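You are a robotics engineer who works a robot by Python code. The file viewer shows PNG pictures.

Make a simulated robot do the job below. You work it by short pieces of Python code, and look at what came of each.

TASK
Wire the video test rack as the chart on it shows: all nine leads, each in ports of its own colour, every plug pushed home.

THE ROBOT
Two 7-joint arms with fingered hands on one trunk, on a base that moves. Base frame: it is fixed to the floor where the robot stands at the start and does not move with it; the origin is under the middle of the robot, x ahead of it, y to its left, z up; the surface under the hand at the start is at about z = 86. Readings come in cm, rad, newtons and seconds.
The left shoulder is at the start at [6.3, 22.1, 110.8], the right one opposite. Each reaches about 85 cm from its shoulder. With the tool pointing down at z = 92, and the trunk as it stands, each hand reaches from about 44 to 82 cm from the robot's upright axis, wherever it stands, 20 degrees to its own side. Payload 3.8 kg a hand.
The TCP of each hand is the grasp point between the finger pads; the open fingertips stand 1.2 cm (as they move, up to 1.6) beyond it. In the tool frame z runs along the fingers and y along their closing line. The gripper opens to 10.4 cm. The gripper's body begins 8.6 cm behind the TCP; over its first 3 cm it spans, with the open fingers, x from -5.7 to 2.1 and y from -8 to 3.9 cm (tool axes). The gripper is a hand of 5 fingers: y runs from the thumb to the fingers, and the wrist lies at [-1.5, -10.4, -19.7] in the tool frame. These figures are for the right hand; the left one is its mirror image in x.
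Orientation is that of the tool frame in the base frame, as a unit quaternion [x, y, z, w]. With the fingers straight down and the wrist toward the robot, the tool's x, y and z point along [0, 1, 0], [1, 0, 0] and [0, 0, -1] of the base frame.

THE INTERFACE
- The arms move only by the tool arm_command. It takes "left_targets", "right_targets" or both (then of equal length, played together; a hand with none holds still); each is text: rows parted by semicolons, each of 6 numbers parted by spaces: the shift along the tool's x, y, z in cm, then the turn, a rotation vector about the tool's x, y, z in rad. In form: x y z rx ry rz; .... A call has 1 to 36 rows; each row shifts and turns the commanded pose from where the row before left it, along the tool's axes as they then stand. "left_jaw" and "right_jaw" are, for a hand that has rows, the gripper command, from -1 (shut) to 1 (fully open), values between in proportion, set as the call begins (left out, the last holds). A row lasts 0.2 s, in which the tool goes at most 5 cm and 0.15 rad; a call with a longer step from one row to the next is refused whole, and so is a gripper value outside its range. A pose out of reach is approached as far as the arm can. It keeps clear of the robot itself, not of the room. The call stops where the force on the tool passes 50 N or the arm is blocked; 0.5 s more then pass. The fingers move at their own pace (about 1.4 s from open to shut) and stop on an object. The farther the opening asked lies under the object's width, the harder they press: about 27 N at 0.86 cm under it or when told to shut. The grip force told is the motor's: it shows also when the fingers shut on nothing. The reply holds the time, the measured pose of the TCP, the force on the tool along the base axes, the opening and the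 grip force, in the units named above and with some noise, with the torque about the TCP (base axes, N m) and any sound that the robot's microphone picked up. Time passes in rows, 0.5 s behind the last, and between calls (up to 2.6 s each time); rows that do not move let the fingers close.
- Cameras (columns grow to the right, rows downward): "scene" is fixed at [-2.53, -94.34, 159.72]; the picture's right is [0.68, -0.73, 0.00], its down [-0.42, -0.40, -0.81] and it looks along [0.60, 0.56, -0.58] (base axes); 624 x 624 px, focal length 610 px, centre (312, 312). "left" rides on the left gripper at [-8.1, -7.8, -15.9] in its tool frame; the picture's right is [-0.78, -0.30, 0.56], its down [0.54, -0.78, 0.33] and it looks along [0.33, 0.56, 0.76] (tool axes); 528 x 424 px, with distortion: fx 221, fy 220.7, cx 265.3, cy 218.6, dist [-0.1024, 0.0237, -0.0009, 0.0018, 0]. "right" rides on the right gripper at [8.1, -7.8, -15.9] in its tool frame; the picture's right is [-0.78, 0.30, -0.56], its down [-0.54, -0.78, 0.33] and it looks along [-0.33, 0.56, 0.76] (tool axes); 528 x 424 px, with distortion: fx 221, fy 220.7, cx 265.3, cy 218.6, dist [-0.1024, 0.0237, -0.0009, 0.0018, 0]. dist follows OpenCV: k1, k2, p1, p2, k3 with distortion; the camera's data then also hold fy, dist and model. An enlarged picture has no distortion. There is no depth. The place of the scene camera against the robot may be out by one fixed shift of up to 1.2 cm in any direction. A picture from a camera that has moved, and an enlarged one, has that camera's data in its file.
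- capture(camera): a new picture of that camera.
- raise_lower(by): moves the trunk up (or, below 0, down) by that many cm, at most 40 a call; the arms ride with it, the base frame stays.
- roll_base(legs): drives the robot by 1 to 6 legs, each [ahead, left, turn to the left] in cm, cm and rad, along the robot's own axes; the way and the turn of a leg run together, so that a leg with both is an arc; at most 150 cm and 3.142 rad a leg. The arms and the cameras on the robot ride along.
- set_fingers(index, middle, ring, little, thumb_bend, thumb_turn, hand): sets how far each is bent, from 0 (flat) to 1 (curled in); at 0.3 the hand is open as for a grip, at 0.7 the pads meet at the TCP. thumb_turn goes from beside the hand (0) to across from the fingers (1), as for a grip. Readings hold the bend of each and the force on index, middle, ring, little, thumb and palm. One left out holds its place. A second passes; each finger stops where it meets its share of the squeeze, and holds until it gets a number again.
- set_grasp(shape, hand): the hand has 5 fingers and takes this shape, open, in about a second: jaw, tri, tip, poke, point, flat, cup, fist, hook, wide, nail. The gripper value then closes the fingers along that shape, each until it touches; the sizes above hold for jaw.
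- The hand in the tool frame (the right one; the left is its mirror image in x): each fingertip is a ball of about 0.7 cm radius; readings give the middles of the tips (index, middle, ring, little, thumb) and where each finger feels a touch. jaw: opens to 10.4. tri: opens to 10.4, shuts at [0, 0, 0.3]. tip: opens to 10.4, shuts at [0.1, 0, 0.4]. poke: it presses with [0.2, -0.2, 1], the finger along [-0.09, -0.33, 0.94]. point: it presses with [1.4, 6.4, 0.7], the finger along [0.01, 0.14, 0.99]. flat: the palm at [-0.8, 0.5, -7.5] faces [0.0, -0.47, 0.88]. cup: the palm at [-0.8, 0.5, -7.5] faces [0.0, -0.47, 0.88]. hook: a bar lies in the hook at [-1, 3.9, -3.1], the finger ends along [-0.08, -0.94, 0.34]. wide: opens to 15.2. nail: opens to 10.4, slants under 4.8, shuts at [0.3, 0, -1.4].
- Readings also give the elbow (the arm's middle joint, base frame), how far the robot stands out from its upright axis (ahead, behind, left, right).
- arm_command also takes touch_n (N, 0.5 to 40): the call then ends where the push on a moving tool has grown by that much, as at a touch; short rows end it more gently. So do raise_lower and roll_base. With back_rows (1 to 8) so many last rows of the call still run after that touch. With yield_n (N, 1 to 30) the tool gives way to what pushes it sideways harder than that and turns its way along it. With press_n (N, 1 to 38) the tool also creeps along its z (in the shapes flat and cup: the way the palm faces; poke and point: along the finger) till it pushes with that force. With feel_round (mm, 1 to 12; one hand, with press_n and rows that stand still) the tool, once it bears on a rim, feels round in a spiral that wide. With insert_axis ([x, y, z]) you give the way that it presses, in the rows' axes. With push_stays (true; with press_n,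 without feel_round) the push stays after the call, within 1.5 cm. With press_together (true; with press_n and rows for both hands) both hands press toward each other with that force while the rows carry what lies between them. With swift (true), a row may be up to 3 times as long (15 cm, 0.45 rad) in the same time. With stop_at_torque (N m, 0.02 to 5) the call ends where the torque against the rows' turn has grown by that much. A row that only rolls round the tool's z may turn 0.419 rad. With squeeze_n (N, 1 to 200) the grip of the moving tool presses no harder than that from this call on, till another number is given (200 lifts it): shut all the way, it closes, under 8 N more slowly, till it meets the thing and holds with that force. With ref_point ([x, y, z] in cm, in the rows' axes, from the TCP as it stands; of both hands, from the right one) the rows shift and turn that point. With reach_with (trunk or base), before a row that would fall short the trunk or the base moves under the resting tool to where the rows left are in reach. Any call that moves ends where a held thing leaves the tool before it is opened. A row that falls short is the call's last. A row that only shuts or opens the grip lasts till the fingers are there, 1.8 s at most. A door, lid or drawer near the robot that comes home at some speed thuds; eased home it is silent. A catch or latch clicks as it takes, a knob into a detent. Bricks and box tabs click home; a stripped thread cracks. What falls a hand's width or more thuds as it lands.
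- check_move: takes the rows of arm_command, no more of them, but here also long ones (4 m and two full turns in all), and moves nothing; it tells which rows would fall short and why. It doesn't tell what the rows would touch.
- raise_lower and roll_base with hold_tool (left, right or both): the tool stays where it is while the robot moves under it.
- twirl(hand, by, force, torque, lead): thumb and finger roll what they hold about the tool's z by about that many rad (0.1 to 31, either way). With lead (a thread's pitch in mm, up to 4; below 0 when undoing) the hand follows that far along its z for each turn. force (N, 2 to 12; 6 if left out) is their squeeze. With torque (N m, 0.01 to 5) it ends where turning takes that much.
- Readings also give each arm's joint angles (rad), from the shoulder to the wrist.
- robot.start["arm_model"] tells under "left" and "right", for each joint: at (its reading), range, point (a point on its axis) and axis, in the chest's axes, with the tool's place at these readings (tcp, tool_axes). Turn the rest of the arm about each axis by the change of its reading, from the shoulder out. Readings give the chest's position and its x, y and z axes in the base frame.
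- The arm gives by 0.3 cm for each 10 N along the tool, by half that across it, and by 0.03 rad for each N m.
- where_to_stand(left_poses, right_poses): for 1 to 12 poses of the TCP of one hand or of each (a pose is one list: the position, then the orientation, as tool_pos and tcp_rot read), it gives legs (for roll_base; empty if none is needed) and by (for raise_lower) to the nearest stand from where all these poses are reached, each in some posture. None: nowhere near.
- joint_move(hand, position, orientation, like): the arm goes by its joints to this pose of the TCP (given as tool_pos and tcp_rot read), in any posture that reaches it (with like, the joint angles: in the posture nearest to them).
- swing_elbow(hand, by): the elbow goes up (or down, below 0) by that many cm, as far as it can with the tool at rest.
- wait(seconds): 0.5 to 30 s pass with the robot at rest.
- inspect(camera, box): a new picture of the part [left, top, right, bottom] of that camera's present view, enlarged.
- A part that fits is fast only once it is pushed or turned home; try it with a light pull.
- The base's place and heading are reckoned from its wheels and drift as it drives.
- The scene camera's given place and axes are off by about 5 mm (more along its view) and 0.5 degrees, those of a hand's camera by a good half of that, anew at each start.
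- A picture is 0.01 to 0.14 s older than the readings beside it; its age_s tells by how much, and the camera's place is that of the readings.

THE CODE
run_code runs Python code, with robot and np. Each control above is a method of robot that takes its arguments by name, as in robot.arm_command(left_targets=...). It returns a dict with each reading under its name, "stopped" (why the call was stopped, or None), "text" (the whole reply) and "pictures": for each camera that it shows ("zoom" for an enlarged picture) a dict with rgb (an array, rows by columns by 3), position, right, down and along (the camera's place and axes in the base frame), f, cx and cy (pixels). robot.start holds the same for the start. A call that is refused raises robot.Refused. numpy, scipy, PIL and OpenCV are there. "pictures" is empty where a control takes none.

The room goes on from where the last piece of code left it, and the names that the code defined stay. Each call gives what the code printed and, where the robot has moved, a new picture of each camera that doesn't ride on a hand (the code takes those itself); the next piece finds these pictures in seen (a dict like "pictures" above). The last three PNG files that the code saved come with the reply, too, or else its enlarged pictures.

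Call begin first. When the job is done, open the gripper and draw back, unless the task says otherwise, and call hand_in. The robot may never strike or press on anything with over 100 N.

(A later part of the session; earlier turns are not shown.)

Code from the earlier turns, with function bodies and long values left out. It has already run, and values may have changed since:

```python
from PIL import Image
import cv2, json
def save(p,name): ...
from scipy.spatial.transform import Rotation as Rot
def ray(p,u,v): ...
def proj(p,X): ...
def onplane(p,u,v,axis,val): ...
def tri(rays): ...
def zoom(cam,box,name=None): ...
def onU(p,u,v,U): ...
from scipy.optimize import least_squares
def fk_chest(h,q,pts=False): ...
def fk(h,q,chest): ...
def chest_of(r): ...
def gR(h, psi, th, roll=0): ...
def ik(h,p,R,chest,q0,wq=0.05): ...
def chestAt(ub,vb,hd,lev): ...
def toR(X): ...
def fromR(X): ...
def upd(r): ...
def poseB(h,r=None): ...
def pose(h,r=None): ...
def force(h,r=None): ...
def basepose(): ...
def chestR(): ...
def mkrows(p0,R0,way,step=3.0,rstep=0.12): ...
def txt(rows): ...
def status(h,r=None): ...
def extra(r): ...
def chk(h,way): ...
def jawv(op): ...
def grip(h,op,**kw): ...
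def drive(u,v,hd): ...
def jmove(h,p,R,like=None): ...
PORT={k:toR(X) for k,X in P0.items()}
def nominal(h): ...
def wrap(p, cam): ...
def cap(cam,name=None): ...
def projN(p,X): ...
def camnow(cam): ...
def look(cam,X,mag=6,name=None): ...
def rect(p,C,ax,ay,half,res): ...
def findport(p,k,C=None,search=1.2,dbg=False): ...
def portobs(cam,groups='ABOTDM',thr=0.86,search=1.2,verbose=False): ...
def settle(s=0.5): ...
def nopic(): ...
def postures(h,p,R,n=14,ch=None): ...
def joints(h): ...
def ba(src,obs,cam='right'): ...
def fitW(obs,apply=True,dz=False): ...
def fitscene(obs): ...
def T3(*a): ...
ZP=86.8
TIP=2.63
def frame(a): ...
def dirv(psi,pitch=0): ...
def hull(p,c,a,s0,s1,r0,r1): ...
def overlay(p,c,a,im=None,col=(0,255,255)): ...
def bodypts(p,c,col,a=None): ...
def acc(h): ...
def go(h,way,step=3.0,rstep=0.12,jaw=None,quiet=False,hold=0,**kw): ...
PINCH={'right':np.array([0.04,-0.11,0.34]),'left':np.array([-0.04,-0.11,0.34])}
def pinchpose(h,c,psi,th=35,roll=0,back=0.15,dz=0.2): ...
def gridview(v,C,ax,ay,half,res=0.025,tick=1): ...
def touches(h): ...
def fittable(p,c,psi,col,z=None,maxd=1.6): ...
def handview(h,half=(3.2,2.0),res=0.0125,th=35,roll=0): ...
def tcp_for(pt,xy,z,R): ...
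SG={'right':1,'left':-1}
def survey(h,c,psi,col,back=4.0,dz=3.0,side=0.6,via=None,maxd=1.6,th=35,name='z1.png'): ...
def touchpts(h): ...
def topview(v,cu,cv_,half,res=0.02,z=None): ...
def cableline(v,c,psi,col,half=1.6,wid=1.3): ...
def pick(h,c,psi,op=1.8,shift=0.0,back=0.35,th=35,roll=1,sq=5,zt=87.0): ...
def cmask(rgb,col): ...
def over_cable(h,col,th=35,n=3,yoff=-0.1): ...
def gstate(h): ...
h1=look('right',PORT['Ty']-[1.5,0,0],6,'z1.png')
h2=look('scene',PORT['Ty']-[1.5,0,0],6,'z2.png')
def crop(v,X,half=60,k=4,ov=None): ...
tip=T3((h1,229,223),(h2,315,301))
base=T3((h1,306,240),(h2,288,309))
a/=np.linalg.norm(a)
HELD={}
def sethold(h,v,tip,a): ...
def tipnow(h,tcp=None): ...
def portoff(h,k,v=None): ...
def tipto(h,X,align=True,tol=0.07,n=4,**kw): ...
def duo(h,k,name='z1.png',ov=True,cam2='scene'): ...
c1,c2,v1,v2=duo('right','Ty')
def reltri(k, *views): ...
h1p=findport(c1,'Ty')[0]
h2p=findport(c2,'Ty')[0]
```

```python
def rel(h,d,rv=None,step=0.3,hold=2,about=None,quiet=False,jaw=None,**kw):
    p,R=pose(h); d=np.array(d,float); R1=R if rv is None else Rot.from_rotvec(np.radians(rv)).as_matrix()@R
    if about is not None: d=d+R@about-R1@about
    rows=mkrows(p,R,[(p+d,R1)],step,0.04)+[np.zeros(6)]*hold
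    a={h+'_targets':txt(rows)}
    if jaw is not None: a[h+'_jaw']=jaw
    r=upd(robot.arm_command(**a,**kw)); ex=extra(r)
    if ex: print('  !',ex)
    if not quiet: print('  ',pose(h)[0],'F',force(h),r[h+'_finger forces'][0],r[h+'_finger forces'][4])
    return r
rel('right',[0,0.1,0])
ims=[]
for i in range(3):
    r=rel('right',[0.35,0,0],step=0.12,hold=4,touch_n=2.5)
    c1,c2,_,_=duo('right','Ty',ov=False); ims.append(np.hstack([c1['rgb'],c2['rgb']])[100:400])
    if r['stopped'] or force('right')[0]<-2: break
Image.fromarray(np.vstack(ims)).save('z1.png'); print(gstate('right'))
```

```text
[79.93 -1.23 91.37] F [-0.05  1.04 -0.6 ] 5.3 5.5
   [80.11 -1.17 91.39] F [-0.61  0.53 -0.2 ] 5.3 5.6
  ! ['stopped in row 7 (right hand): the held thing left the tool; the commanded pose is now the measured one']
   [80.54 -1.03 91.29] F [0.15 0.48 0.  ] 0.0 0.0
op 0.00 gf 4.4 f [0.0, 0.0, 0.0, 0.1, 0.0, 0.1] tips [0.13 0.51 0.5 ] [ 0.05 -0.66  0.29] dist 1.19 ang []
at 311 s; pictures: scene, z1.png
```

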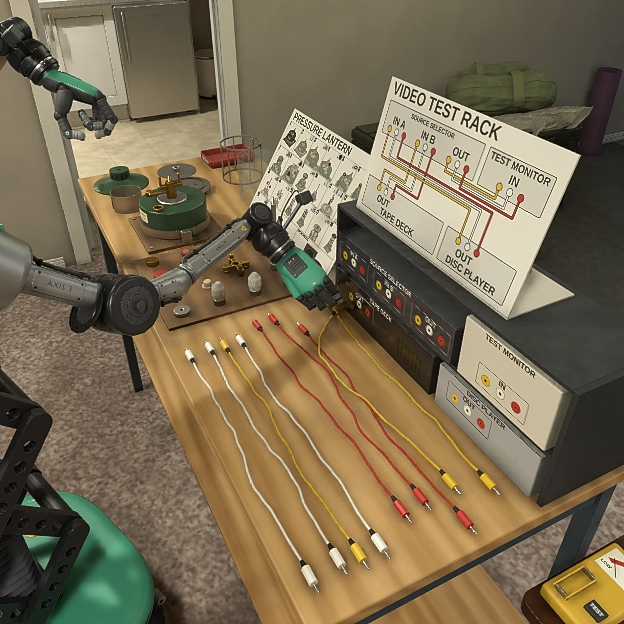

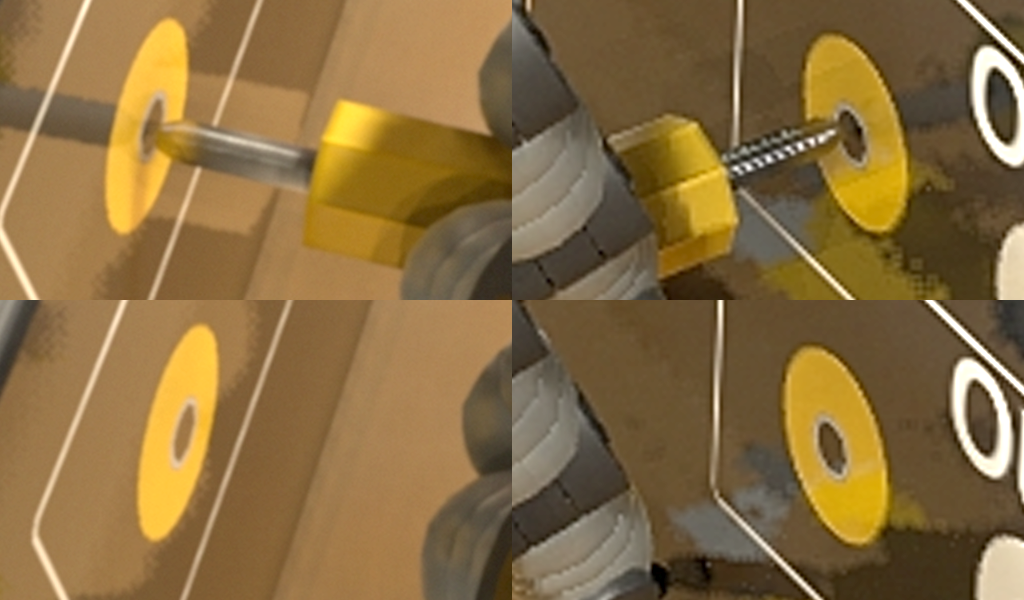

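```python
r=grip('right',1.0)
r=go('right',[([76,-3,93],gR('right',20,35)),([73,-8,94],gR('right',70,35))],hold=3)
v=look('right',[77,-2,ZP],2.5)
Image.fromarray(topview(v,76,-2,(8,8),0.025)).save('z1.png')
v=look('left',[77,-2,ZP],5,'z2.png')
```

```text
right p [73.01 -8.02 94.01] F [-0.38 -0.13 -0.4 ] op 1.11 gf 0.1 stop None err [ 0.01 -0.02  0.01] 0.18
at 315 s; pictures: scene, z1.png, z2.png
```

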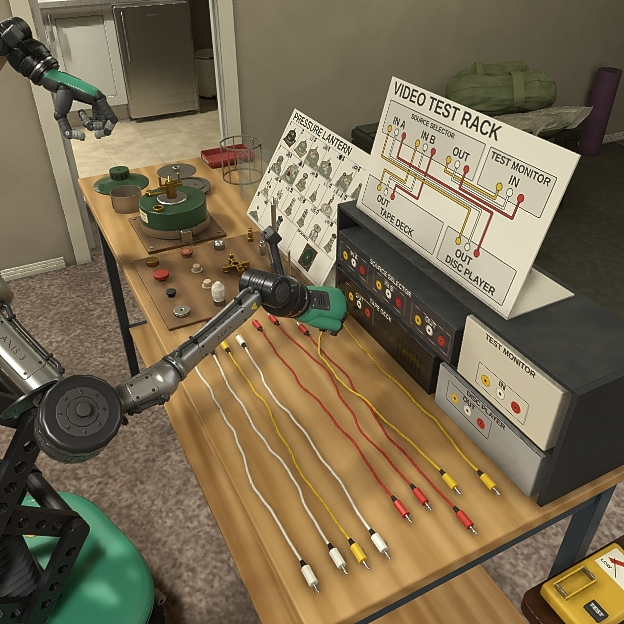

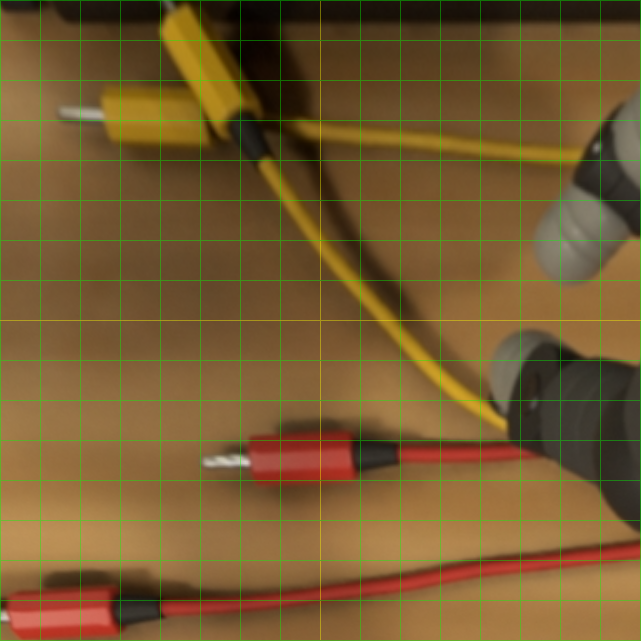

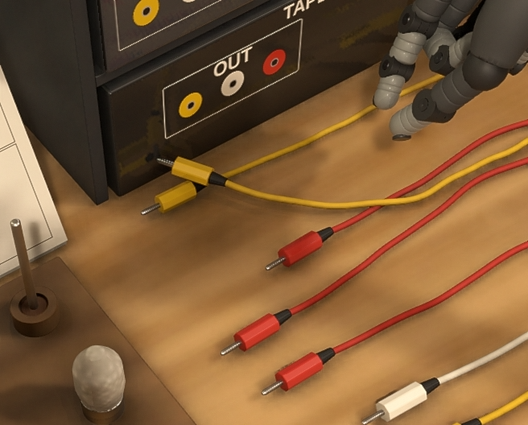

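```python
va=look('right',[81.3,0.4,88.1],6,'z1.png')
p,R=pinchpose('right',[81.3,0.4,88.1],30,35,0,back=4,dz=2.5)
r=go('right',[(p,R)],hold=3,jaw=jawv(1.8))
vb=look('right',[81.3,0.4,88.1],6,'z2.png'); vc=look('scene',[81.3,0.4,88.1],6); cc=crop(vc,[81.3,0.4,88.1],128,2); save(cc,'z3.png')
```

```text
right p [77.74 -1.88 90.83] F [ 0.32  0.   -0.2 ] op 1.8 gf 0.0 stop None err [ 0.05 -0.07 -0.02] 0.18
at 317 s; pictures: scene, z1.png, z2.png, z3.png
```

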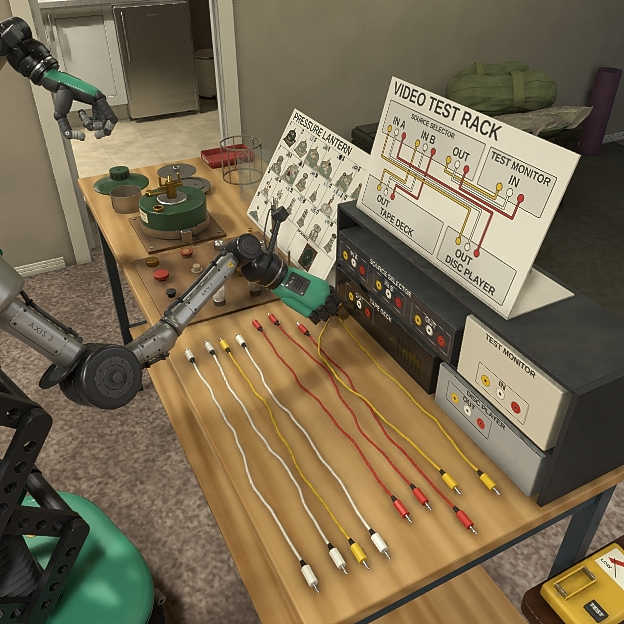

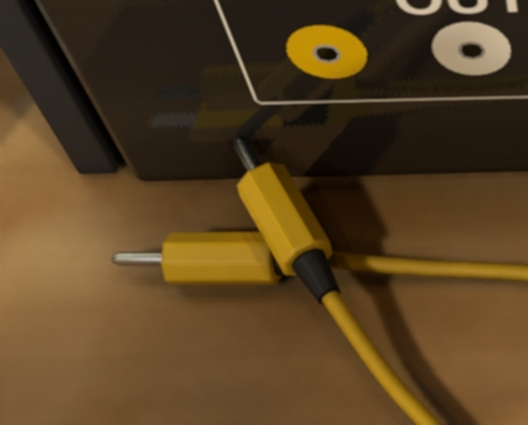

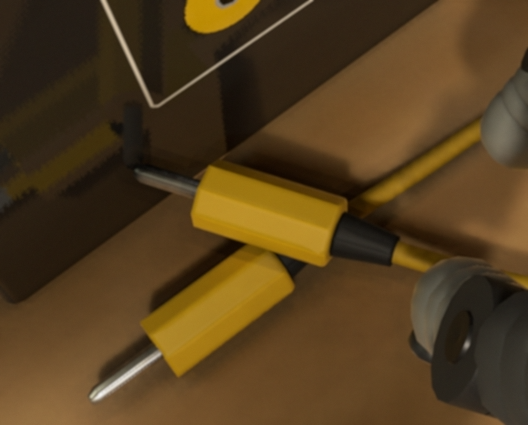

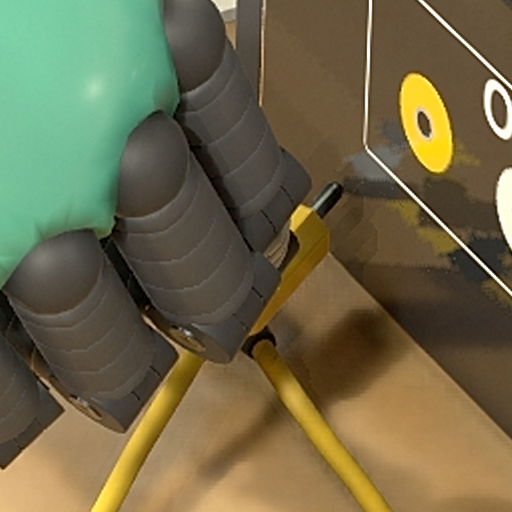

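```python
tip=T3((va,238,140),(vb,134,172),(cc,340,185)); be=T3((va,330,295),(vb,394,252))
a=tip-be; print(np.linalg.norm(a)); a/=np.linalg.norm(a); print('yaw',np.degrees(np.arctan2(a[1],a[0])),'pitch',np.degrees(np.arcsin(a[2]))); c=tip-TIP*a; print(c)
print(onplane(vb,91,398,2,ZP),onplane(vb,272,276,2,ZP))
Image.fromarray(np.hstack([overlay(va,c,a),overlay(vb,c,a)])).save('z1.png')
```

```text
[83.76  1.79 87.91] [0.05 0.02 0.03]
[79.6  -0.82 87.37] [0. 0.]
4.93544486909588
yaw 32.02201318818661 pitch 6.222676546182887
[81.54  0.4  87.62]
[81.24  4.59 86.8 ] [80.95  0.99 86.8 ]
at 317 s; pictures: z1.png
```

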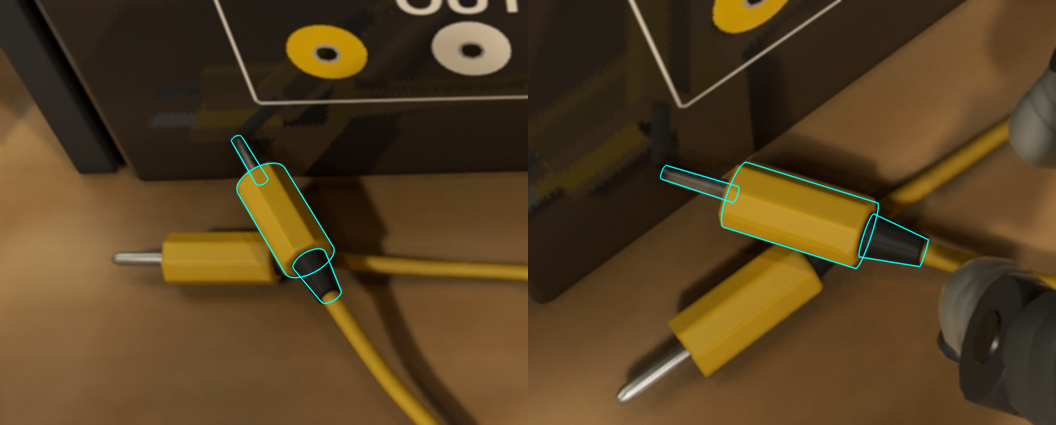

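```python
g=c-1.9*a; print(g)
R=gR('right',32,35,-2); p=g-R@PINCH['right']; p[2]=87.43
r=go('right',[(p+[0,0,2.5],R)],jaw=jawv(1.5),hold=3)
r=go('right',[(p+[0,0,0.9],R)],step=0.4,touch_n=2,hold=3)
im0=handview('right',half=(4.2,2.0))
r=go('right',[(p,R)],step=0.15,touch_n=1.5,hold=3); print(r['right_finger forces'],touches('right'))
Image.fromarray(np.vstack([im0,handview('right',half=(4.2,2.0))])).save('z1.png')
```

```text
[79.94 -0.6  87.42]
right p [79.56 -0.84 90.02] F [0.64 1.81 0.4 ] op 1.65 gf 0.1 stop None err [-0.23 -0.03  0.09] 0.26
right p [79.96 -0.8  88.29] F [ 0.64 -0.31 -0.1 ] op 1.69 gf 0.1 stop None err [ 0.17  0.01 -0.04] 0.28
right p [79.8  -0.8  87.51] F [-0.26  0.75 -0.1 ] op 1.69 gf 0.1 stop None err [-0.    0.01  0.08] 0.37
[0.0, 0.1, 0.0, 0.0, 0.0, 0.1] []
at 321 s; pictures: scene, z1.png
```

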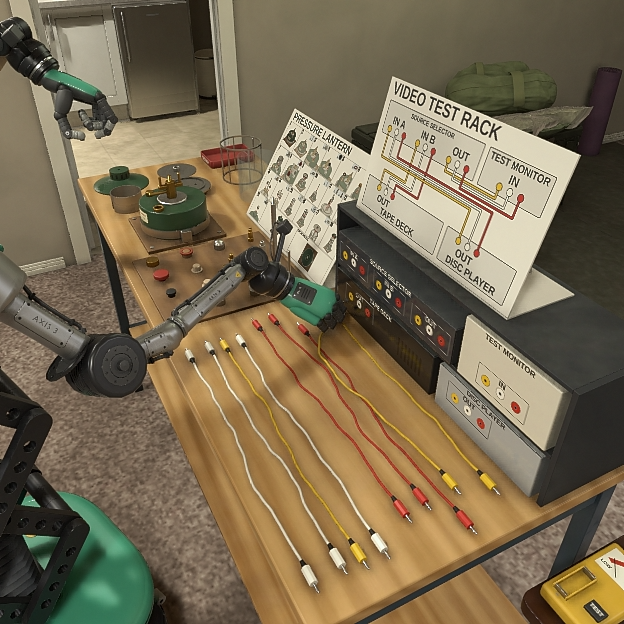

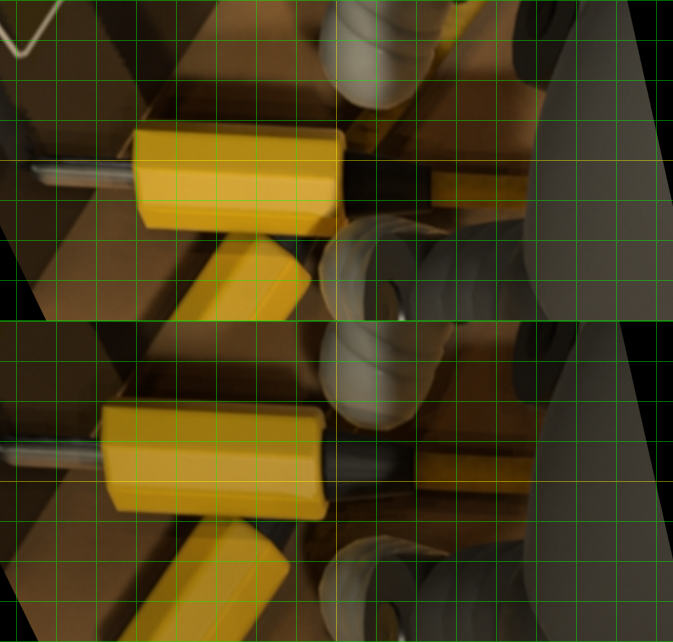

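```python
p,R=pose('right'); rel('right',0.15*R[:,1]-[0,0,0.05])
r=grip('right',0,squeeze_n=5); r=settle(0.6); print(gstate('right')); ims=[handview('right',half=(4.2,1.6))]
rel('right',[-0.8,-0.3,0.8]); print(gstate('right')); ims.append(handview('right',half=(4.2,1.6)))
for sq in (12,20):
    r=grip('right',0,squeeze_n=sq); r=settle(1); print(sq,gstate('right')); ims.append(handview('right',half=(4.2,1.6)))
    if not touches('right'): break
Image.fromarray(np.vstack(ims)).save('z1.png')
```

```text
[79.74 -0.97 87.29] F [-1.09  0.68  0.7 ] 0.0 0.0
op 0.00 gf 3.7 f [2.7, 0.0, 0.0, 0.0, 2.9, 0.1] tips [0.15 0.75 0.53] [-0.03 -0.9   0.32] dist 1.67 ang [-40, -30]
   [79.01 -1.34 88.15] F [ 0.42 -0.28 -0.1 ] 3.0 2.6
op 0.00 gf 3.7 f [3.0, 0.0, 0.0, 0.1, 2.6, 0.0] tips [0.11 0.58 0.34] [-0.03 -0.76  0.27] dist 1.35 ang [-39, -36]
12 op 0.00 gf 5.1 f [6.8, 0.0, 0.1, 0.1, 7.0, 0.1] tips [0.62 0.02 0.19] [-0.43 -0.14  0.1 ] dist 1.07 ang [-71, -79]
20 op 0.00 gf 9.1 f [5.7, 0.0, 0.0, 0.0, 5.7, 0.1] tips [ 0.34 -0.06  0.28] [-0.52 -0.19  0.14] dist 0.88 ang [-83, -84]
at 330 s; pictures: scene, z1.png
```

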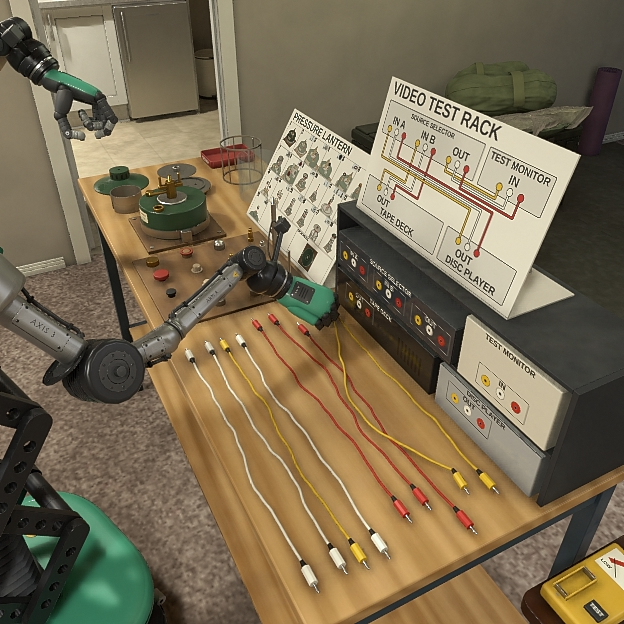

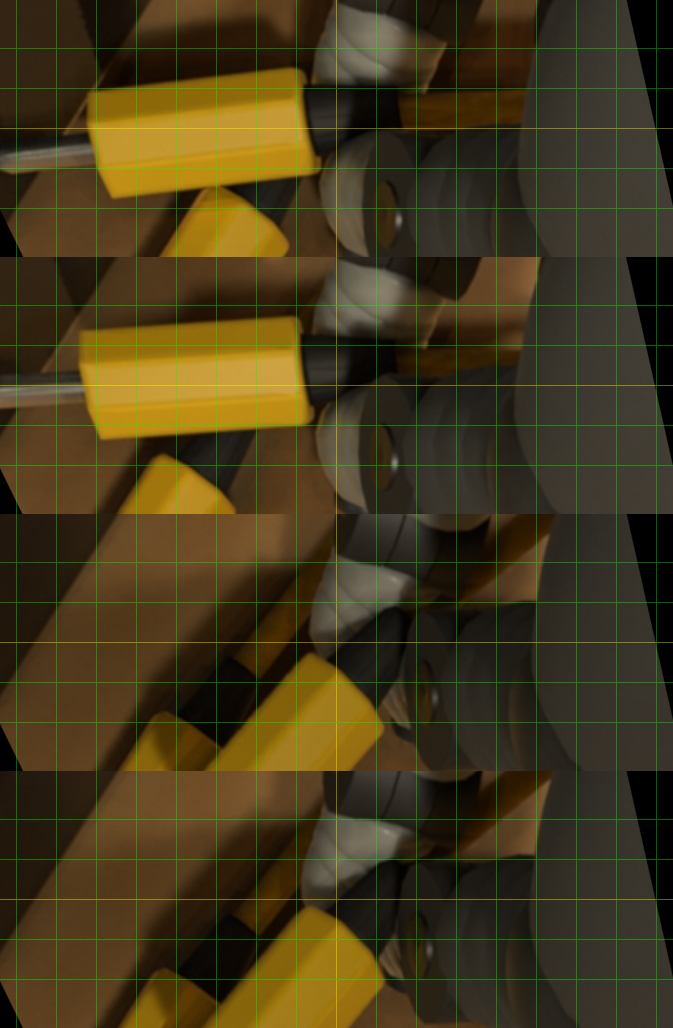

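```python
rel('right',[-2.8,0.3,0.2],step=0.4); rel('right',[0,0,-0.9],step=0.2,touch_n=2)
r=grip('right',2.0,squeeze_n=5); r=settle(0.6)
rel('right',[0,0,3.0],step=0.4)
r=go('right',[([74,-6,93],gR('right',75,35))],hold=3)
v=look('right',[77,-1,ZP],2.5)
Image.fromarray(topview(v,75,-2,(8,8),0.025)).save('z1.png')
```

```text
[76.21 -1.09 88.5 ] F [ 0.64 -0.62 -0.6 ] 5.8 5.7
   [76.28 -0.84 87.46] F [-0.29  0.22 -0.5 ] 5.8 5.6
   [76.22 -1.02 90.44] F [-0.77  0.68  0.3 ] 0.0 0.0
right p [74.16 -6.13 92.95] F [-0.28 -0.1  -0.3 ] op 2.15 gf 0.2 stop None err [ 0.16 -0.13 -0.05] 0.48
at 340 s; pictures: scene, z1.png
```

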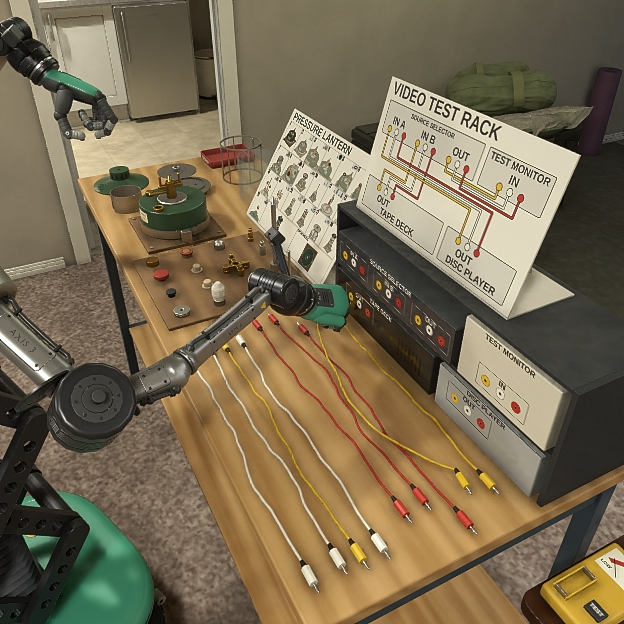

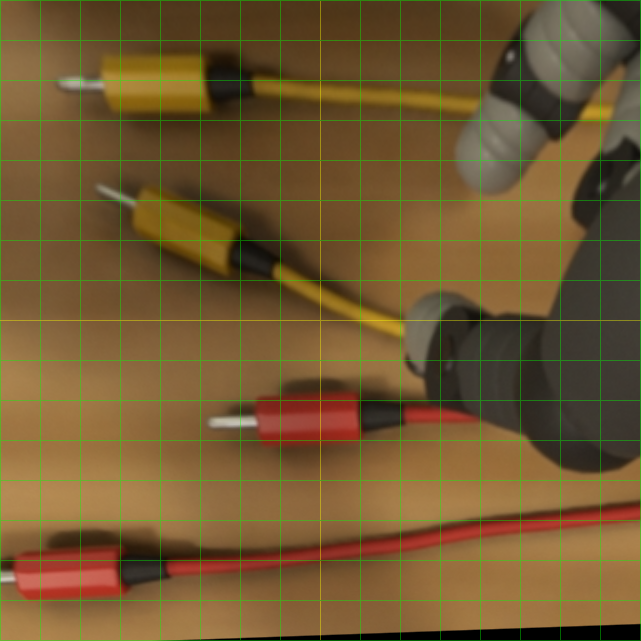

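```python
ca,pa=fittable(v,[72.65,-1.6],90,'r')
c,psi=survey('right',[77.2,1.35],65,'y')
v=look('right',ca,4); 
try: ca2,pa2=fittable(v,ca,90,'r')
except Exception as e: print(e)
pick('right',c,psi,sq=3,back=0.3); print(gstate('right'))
R=gR('right',pa-32,35,0); p=ca-R@(PINCH['right']+[0,-0.03,0]); p[2]=89.1
p0,R0=acc('right')
r=go('right',[(np.r_[p0[:2],89.3],R0),(p,R)],step=0.6,rstep=0.04,hold=3); print(gstate('right'))
v=look('right',ca+[0,0.3,1],6); Image.fromarray(overlay(v,ca,dirv(pa))).save('z3.png')
```

```text
plug r [72.53 -1.72 86.8 ] psi 93.6 res 0.032
plug y [77.13  1.33 86.8 ] psi 67.3 res 0.032
plug r [73.18 -1.01 86.8 ] psi 1.5 res 0.053
 down z 87.11 [-1.19 -0.52  3.6 ] [1.0, 0.0, 0.1, 0.0, 1.9, 0.0] ['right_touch: [[-0.51, 1.56, 1.08], -, -, -, [-0.63, -1.79, 1.08]]']
 shut [-0.31 -0.32  2.5 ] [2.8, 0.0, 0.1, 0.0, 1.9, 0.1] ['right_touch: [[-0.13, 0.83, 0.78], -, -, -, [-0.08, -0.81, 0.65]]']
 held 1.09 [1.6, 0.0, 0.0, 0.0, 1.8, 0.0] [0.04, 1.09, 0.28] [0.01, -1.23, 0.31] ['right_touch: [[0.03, 0.6, 0.51], -, -, -, [0.01, -0.66, 0.39]]']
op 1.09 gf 3.0 f [1.6, 0.0, 0.0, 0.0, 1.8, 0.0] tips [0.04 1.09 0.28] [ 0.01 -1.23  0.31] dist 2.32 ang [21, 6]
right p [72.48 -1.89 88.99] F [-0.71 -0.99 -0.4 ] op 1.12 gf 2.8 stop None err [-0.07  0.11 -0.11] 0.42
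op 1.12 gf 2.8 f [1.9, 0.0, 0.0, 0.0, 2.0, 0.1] tips [0.04 1.09 0.28] [ 0.06 -1.16  0.35] dist 2.25 ang [21, 5]
at 351 s; pictures: scene, z1.png, z2.png, z3.png
```

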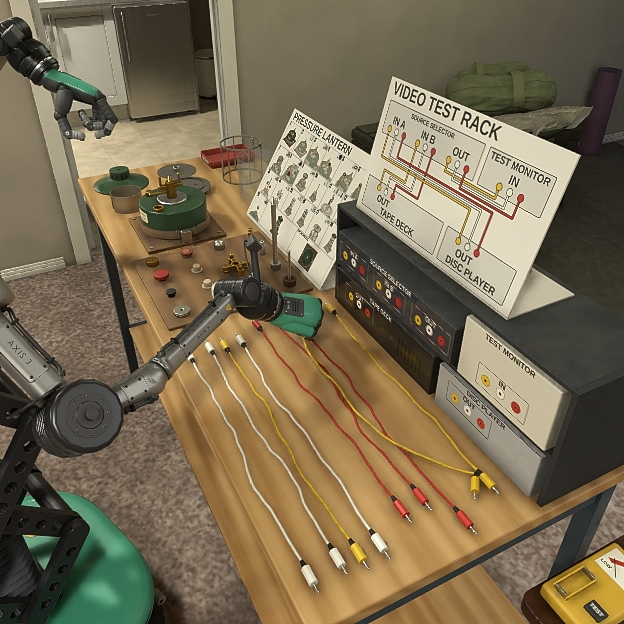

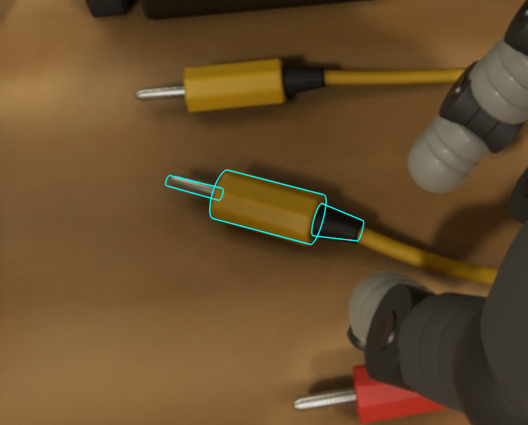

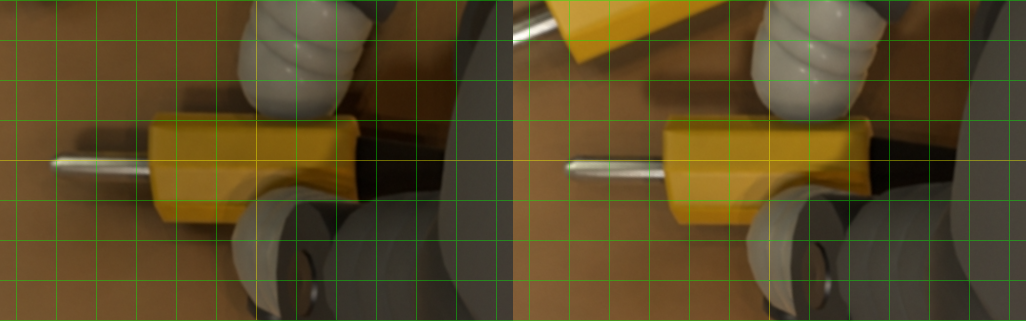

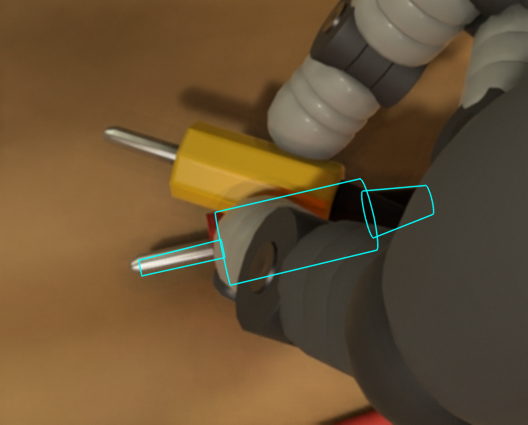

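```python
def angs(h,n=4):
    out=[];dn=np.array([-SG[h]*.574,0,.819]);T_=[]
    for i in range(n):
        r=settle(0.5); T=touchpts(h)
        if T[0] and T[4]: T_.append([T[0],T[4]])
    if not T_: return 'no touch'
    T_=np.mean(T_,0); return 'contact depth %s y %s'%(T_@dn,T_[:,1])
print(angs('right'))
rel('right',[0,0,-0.45],step=0.2); ims=[handview('right',half=(3.2,1.5))]
for i in range(5):
    r=rel('right',[0,0,-0.14],step=0.07,hold=5,quiet=True); print(i,'z %.2f'%acc('right')[0][2],force('right'),gstate('right'))
    ims.append(handview('right',half=(3.2,1.5)))
    if r['stopped'] or force('right')[2]>8: break
print(angs('right'))
while len(ims)<6: ims.append(ims[0]*0)
Image.fromarray(np.vstack([np.hstack(ims[i:i+2]) for i in (0,2,4)])).save('z1.png')
```

```text
contact depth [0.37 0.33] y [ 0.62 -0.5 ]
   [72.44 -2.1  88.52] F [-0.32 -0.    0.2 ] 1.9 2.0
0 z 88.53 [0.57 0.2  1.1 ] op 1.12 gf 3.3 f [2.0, 0.0, 0.0, 0.0, 2.2, 0.0] tips [0.04 1.09 0.28] [ 0.06 -1.16  0.35] dist 2.25 ang [22, 5]
1 z 88.43 [-1.19 -0.84  2.1 ] op 1.13 gf 2.7 f [2.3, 0.0, 0.1, 0.0, 3.0, 0.0] tips [0.04 1.09 0.28] [ 0.06 -1.16  0.35] dist 2.25 ang [26, 3]
2 z 88.42 [-0.32  0.31  3.8 ] op 1.18 gf 3.1 f [2.8, 0.0, 0.1, 0.0, 3.6, 0.0] tips [0.04 1.09 0.28] [ 0.06 -1.16  0.35] dist 2.25 ang [19, 12]
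3 z 88.38 [-0.49  1.1   5.3 ] op 1.22 gf 3.5 f [2.8, 0.1, 0.0, 0.1, 4.0, 0.0] tips [0.04 1.09 0.28] [ 0.06 -1.16  0.35] dist 2.25 ang [12, 5]
4 z 88.24 [-0.94 -0.33  5.  ] op 1.23 gf 3.4 f [3.2, 0.0, 0.0, 0.1, 3.2, 0.1] tips [0.08 1.24 0.26] [ 0.06 -1.16  0.35] dist 2.40 ang [5, -5]
contact depth [0.21 0.23] y [ 0.62 -0.6 ]
at 365 s; pictures: scene, z1.png
```

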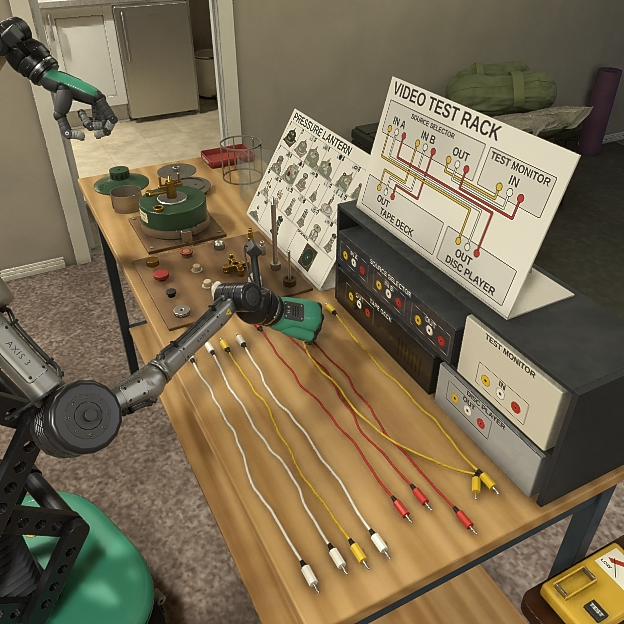

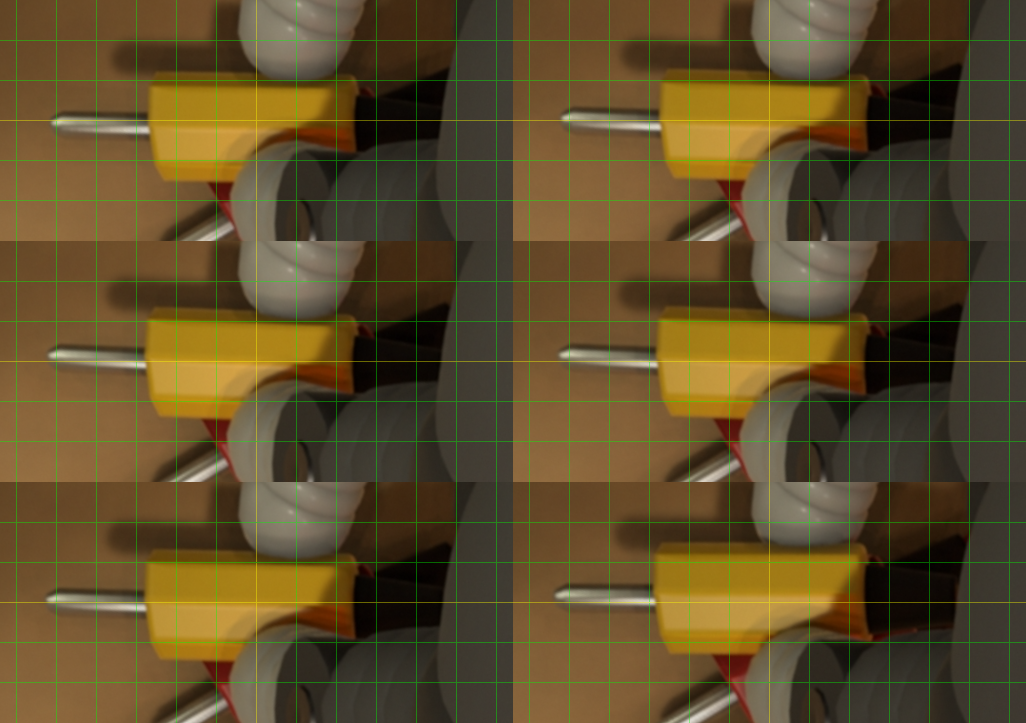

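```python
r=rel('right',[0,0,-0.12],step=0.06,hold=5); print(gstate('right')); ims=[handview('right',half=(3.2,1.5))]
r=rel('right',[0,0,0.8],step=0.15,hold=3); print(gstate('right')); print(angs('right')); ims.append(handview('right',half=(3.2,1.5)))
r=rel('right',[2.5,1,0],step=0.5,hold=2)
for sq in (10,16):
    r=grip('right',0,squeeze_n=sq); r=settle(1); print(sq,gstate('right'),angs('right',3)); ims.append(handview('right',half=(3.2,1.5)))
    if not touches('right'): break
while len(ims)<4: ims.append(ims[0]*0)
Image.fromarray(np.vstack([np.hstack(ims[i:i+2]) for i in (0,2)])).save('z1.png')
```

```text
[72.35 -2.04 87.79] F [0.82 0.39 1.6 ] 2.0 2.2
op 1.23 gf 3.0 f [2.0, 0.1, 0.1, 0.1, 2.2, 0.0] tips [0.08 1.24 0.26] [ 0.03 -1.21  0.32] dist 2.45 ang [-7, -6]
   [72.53 -2.13 88.59] F [ 0.32 -0.31 -1.  ] 2.3 2.2
op 1.21 gf 3.2 f [2.3, 0.0, 0.0, 0.0, 2.2, 0.0] tips [0.08 1.24 0.26] [ 0.03 -1.21  0.32] dist 2.45 ang [-8, -15]
contact depth [0.09 0.01] y [ 0.64 -0.58]
   [74.87 -1.1  88.58] F [-0.1  0.6  0. ] 2.2 2.3
10 op 1.20 gf 4.8 f [3.6, 0.0, 0.0, 0.0, 3.6, 0.0] tips [0.06 1.08 0.35] [ 0.11 -1.24  0.25] dist 2.32 ang [-17, -19] contact depth [ 0.04 -0.07] y [ 0.62 -0.64]
16 op 1.03 gf 6.8 f [6.2, 0.1, 0.0, 0.0, 6.2, 0.0] tips [0.04 1.11 0.32] [ 0.12 -1.15  0.16] dist 2.27 ang [-21, -5] contact depth [ 0.08 -0.03] y [ 0.59 -0.5 ]
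at 378 s; pictures: scene, z1.png
```

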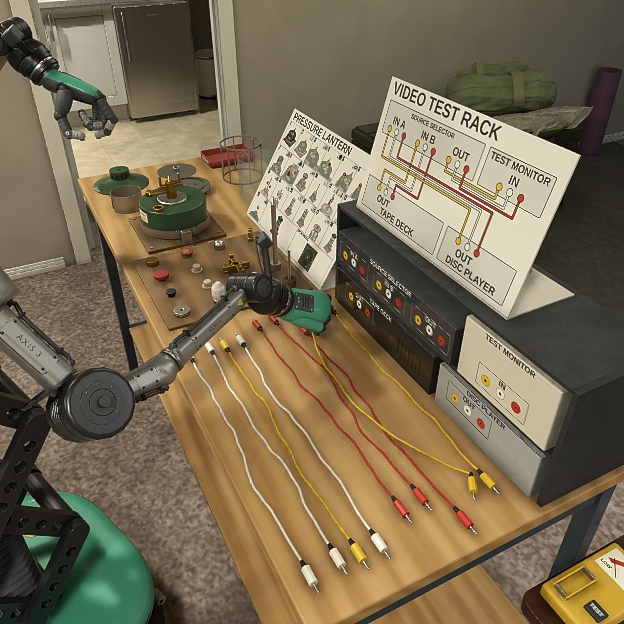

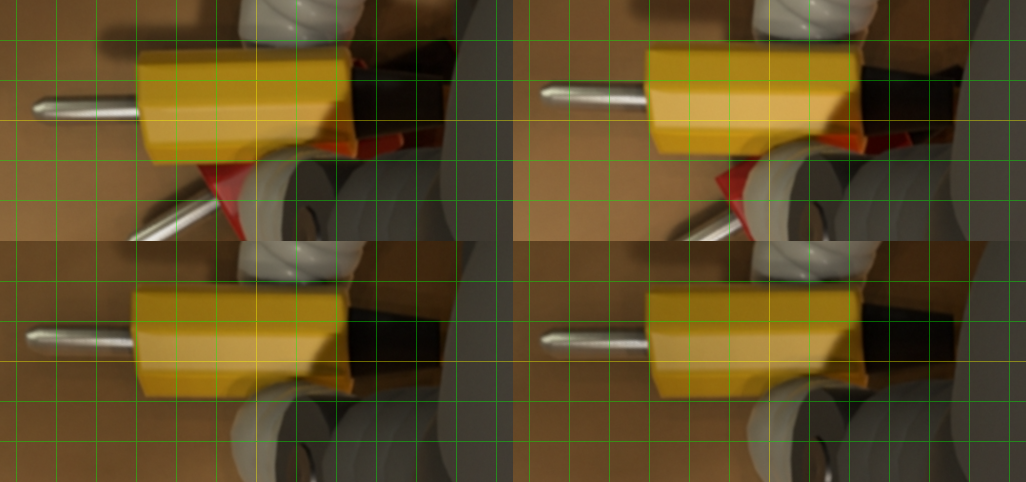

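```python
def guesshold(h,s=3.2,y=0.0,up=0.0,th=35):
    t=np.radians(th); a=np.array([SG[h]*np.cos(t),0,np.sin(t)]); u=np.array([SG[h]*np.sin(t),0,-np.cos(t)])
    HELD[h]=(PINCH[h]+s*a+[0,y,0]+up*u,a)
guesshold('right',3.35,0.1,0.3)
R=gR('right',0,35); pp_=PORT['Ty']-[1.2,0,0]-R@HELD['right'][0]
r=go('right',[([76,-1,89.6],gR('right',35,35)),([77.5,-1,90.3],gR('right',5,35)),(pp_,R)],step=0.6,rstep=0.05,hold=3); print(gstate('right'))
c1,c2,v1,v2=duo('right','Ty')
```

```text
right p [78.82 -1.11 90.91] F [-0.25  0.12 -0.7 ] op 1.07 gf 7.1 stop None err [-0.1  -0.1   0.01] 0.3
op 1.07 gf 7.1 f [6.1, 0.0, 0.0, 0.1, 6.2, 0.0] tips [0.04 1.11 0.32] [ 0.12 -1.15  0.16] dist 2.27 ang [-17, -4]
at 384 s; pictures: scene, z1.png
```

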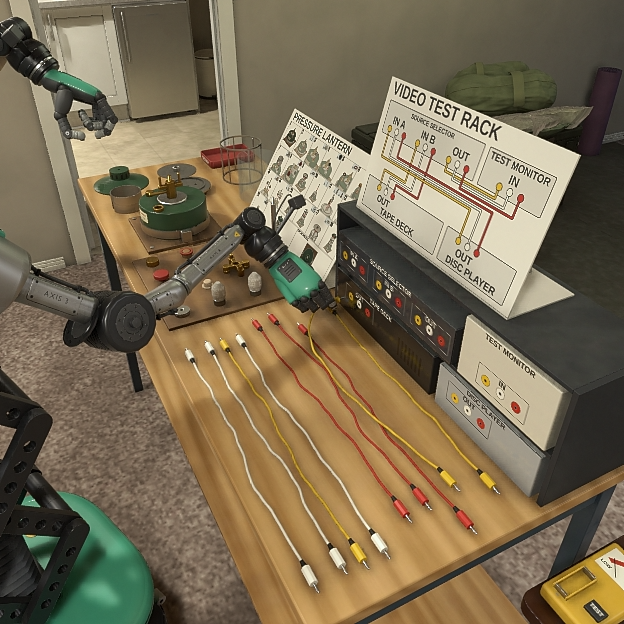

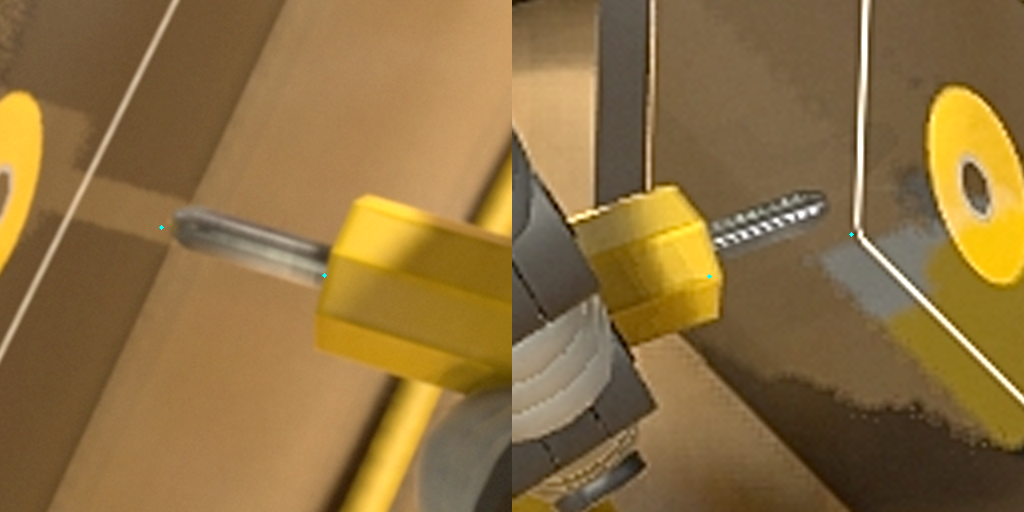

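```python
def fixcam(v,k,px=None):
    # shift the camera across its view so that the port falls where it is seen
    if px is None:
        px,X,sc=findport(v,k,search=0.8)
        if sc<0.7: print('  port weak',v['cam'],round(sc,2)); return np.zeros(3)
    o,d=ray(v,*px); e=PORT[k]-o; return e-d*(e@d)
def measure(h,k,D,o_tip,o_base,s_tip,s_base,off=512):
    c1,c2,v1,v2=D; s1=fixcam(v1,k); s2=fixcam(v2,k)
    s_tip=(s_tip[0]-off,s_tip[1]); s_base=(s_base[0]-off,s_base[1])
    r1=ray(c1,*o_tip); r2=ray(c2,*s_tip); tip,e=tri([(r1[0]+s1,r1[1]),(r2[0]+s2,r2[1])])
    a=np.cross(np.cross(r1[1],ray(c1,*o_base)[1]),np.cross(r2[1],ray(c2,*s_base)[1])); a/=np.linalg.norm(a); a*=np.sign(a[0])
    print('tip-hole',tip-PORT[k],'miss %.2f'%e[0],'yaw %.1f pitch %.1f'%(np.degrees(np.arctan2(a[1],a[0])),np.degrees(np.arcsin(a[2]))),'camfix',s1,s2)
    sethold(h,v1,tip-s1,a); return tip-PORT[k],a
def correct(h,d,a,gap=0.4,g=1.0):
    rv=np.degrees(np.cross(a,[1,0,0]))*g
    return rel(h,np.array([-gap,0,0])-d,rv=rv,about=HELD[h][0],step=0.3,hold=3)
D=(c1,c2,v1,v2)
d,a=measure('right','Ty',D,(173,222),(330,269),(826,203),(715,239))
correct('right',d,a); D=duo('right','Ty')
```

```text
tip-hole [-1.56 -0.07  0.37] miss 0.01 yaw 0.1 pitch 1.5 camfix [-0.06 -0.06  0.  ] [-0.01  0.01  0.01]
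in tool (array([ 3.01, -0.11,  1.59]), array([ 0.84, -0.01,  0.55]))
   [80.04 -1.08 90.55] F [0.  0.  0.2] 5.9 5.9
at 386 s; pictures: scene, z1.png
```

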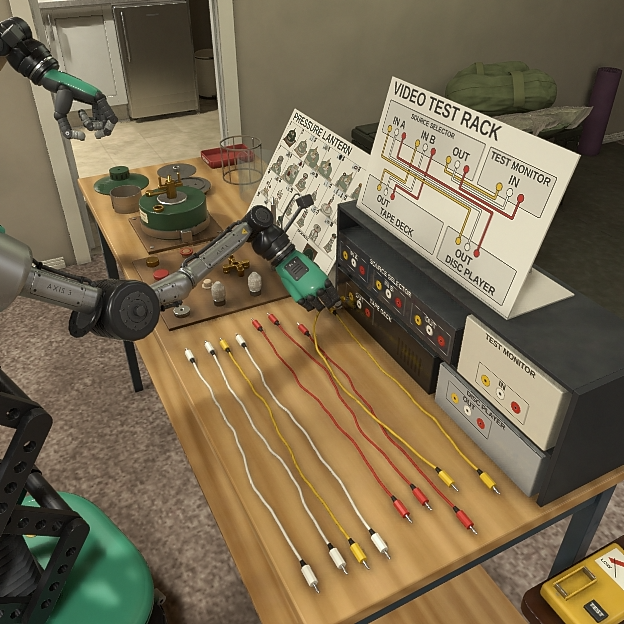

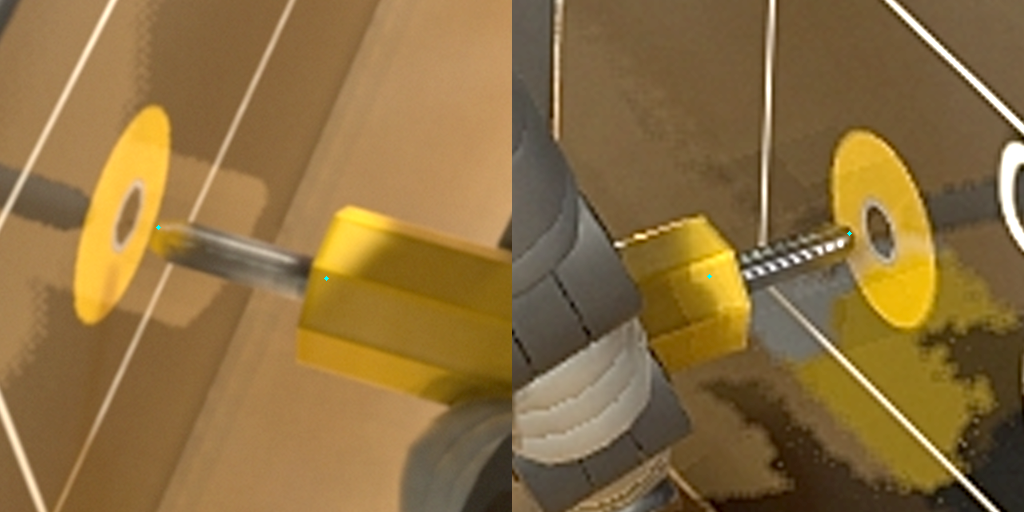

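```python
d,a=measure('right','Ty',D,(149,237),(303,283),(854,237),(742,274))
rel('right',[0,-d[1],-d[2]],hold=2)
ims=[]
for i in range(4):
    r=rel('right',[0.25,0,0],step=0.09,hold=4,touch_n=3)
    D=duo('right','Ty',ov=False); ims.append(np.hstack([D[0]['rgb'],D[1]['rgb']])[130:380])
    if r['stopped'] or force('right')[0]<-2.5: break
Image.fromarray(np.vstack(ims)).save('z1.png'); print(gstate('right'))
```

```text
tip-hole [-0.23  0.1  -0.05] miss 0.01 yaw 0.7 pitch 1.3 camfix [-0.06 -0.14  0.04] [-0.01  0.01  0.01]
in tool (array([ 3.04, -0.19,  1.65]), array([ 0.85, -0.02,  0.53]))
   [80.11 -1.2  90.42] F [-1.04 -0.05  0.  ] 5.8 5.7
   [80.31 -1.26 90.49] F [0.34 0.54 0.3 ] 5.8 5.6
   [80.56 -1.31 90.54] F [-1.18  0.33  0.  ] 6.0 6.0
  ! ["stopped in row 7 (right hand): the force on the tool changed by as much as was asked; the commanded pose now lies on the row's line, as far along as the tool got"]
   [80.77 -1.26 90.68] F [-0.94 -0.33 -0.6 ] 13.6 14.0
op 0.95 gf 15.6 f [13.6, 0.0, 0.0, 0.0, 14.0, 0.0] tips [0.1  1.02 0.27] [ 0.12 -0.99  0.24] dist 2.01 ang [-19, -18]
at 393 s; pictures: scene, z1.png
```

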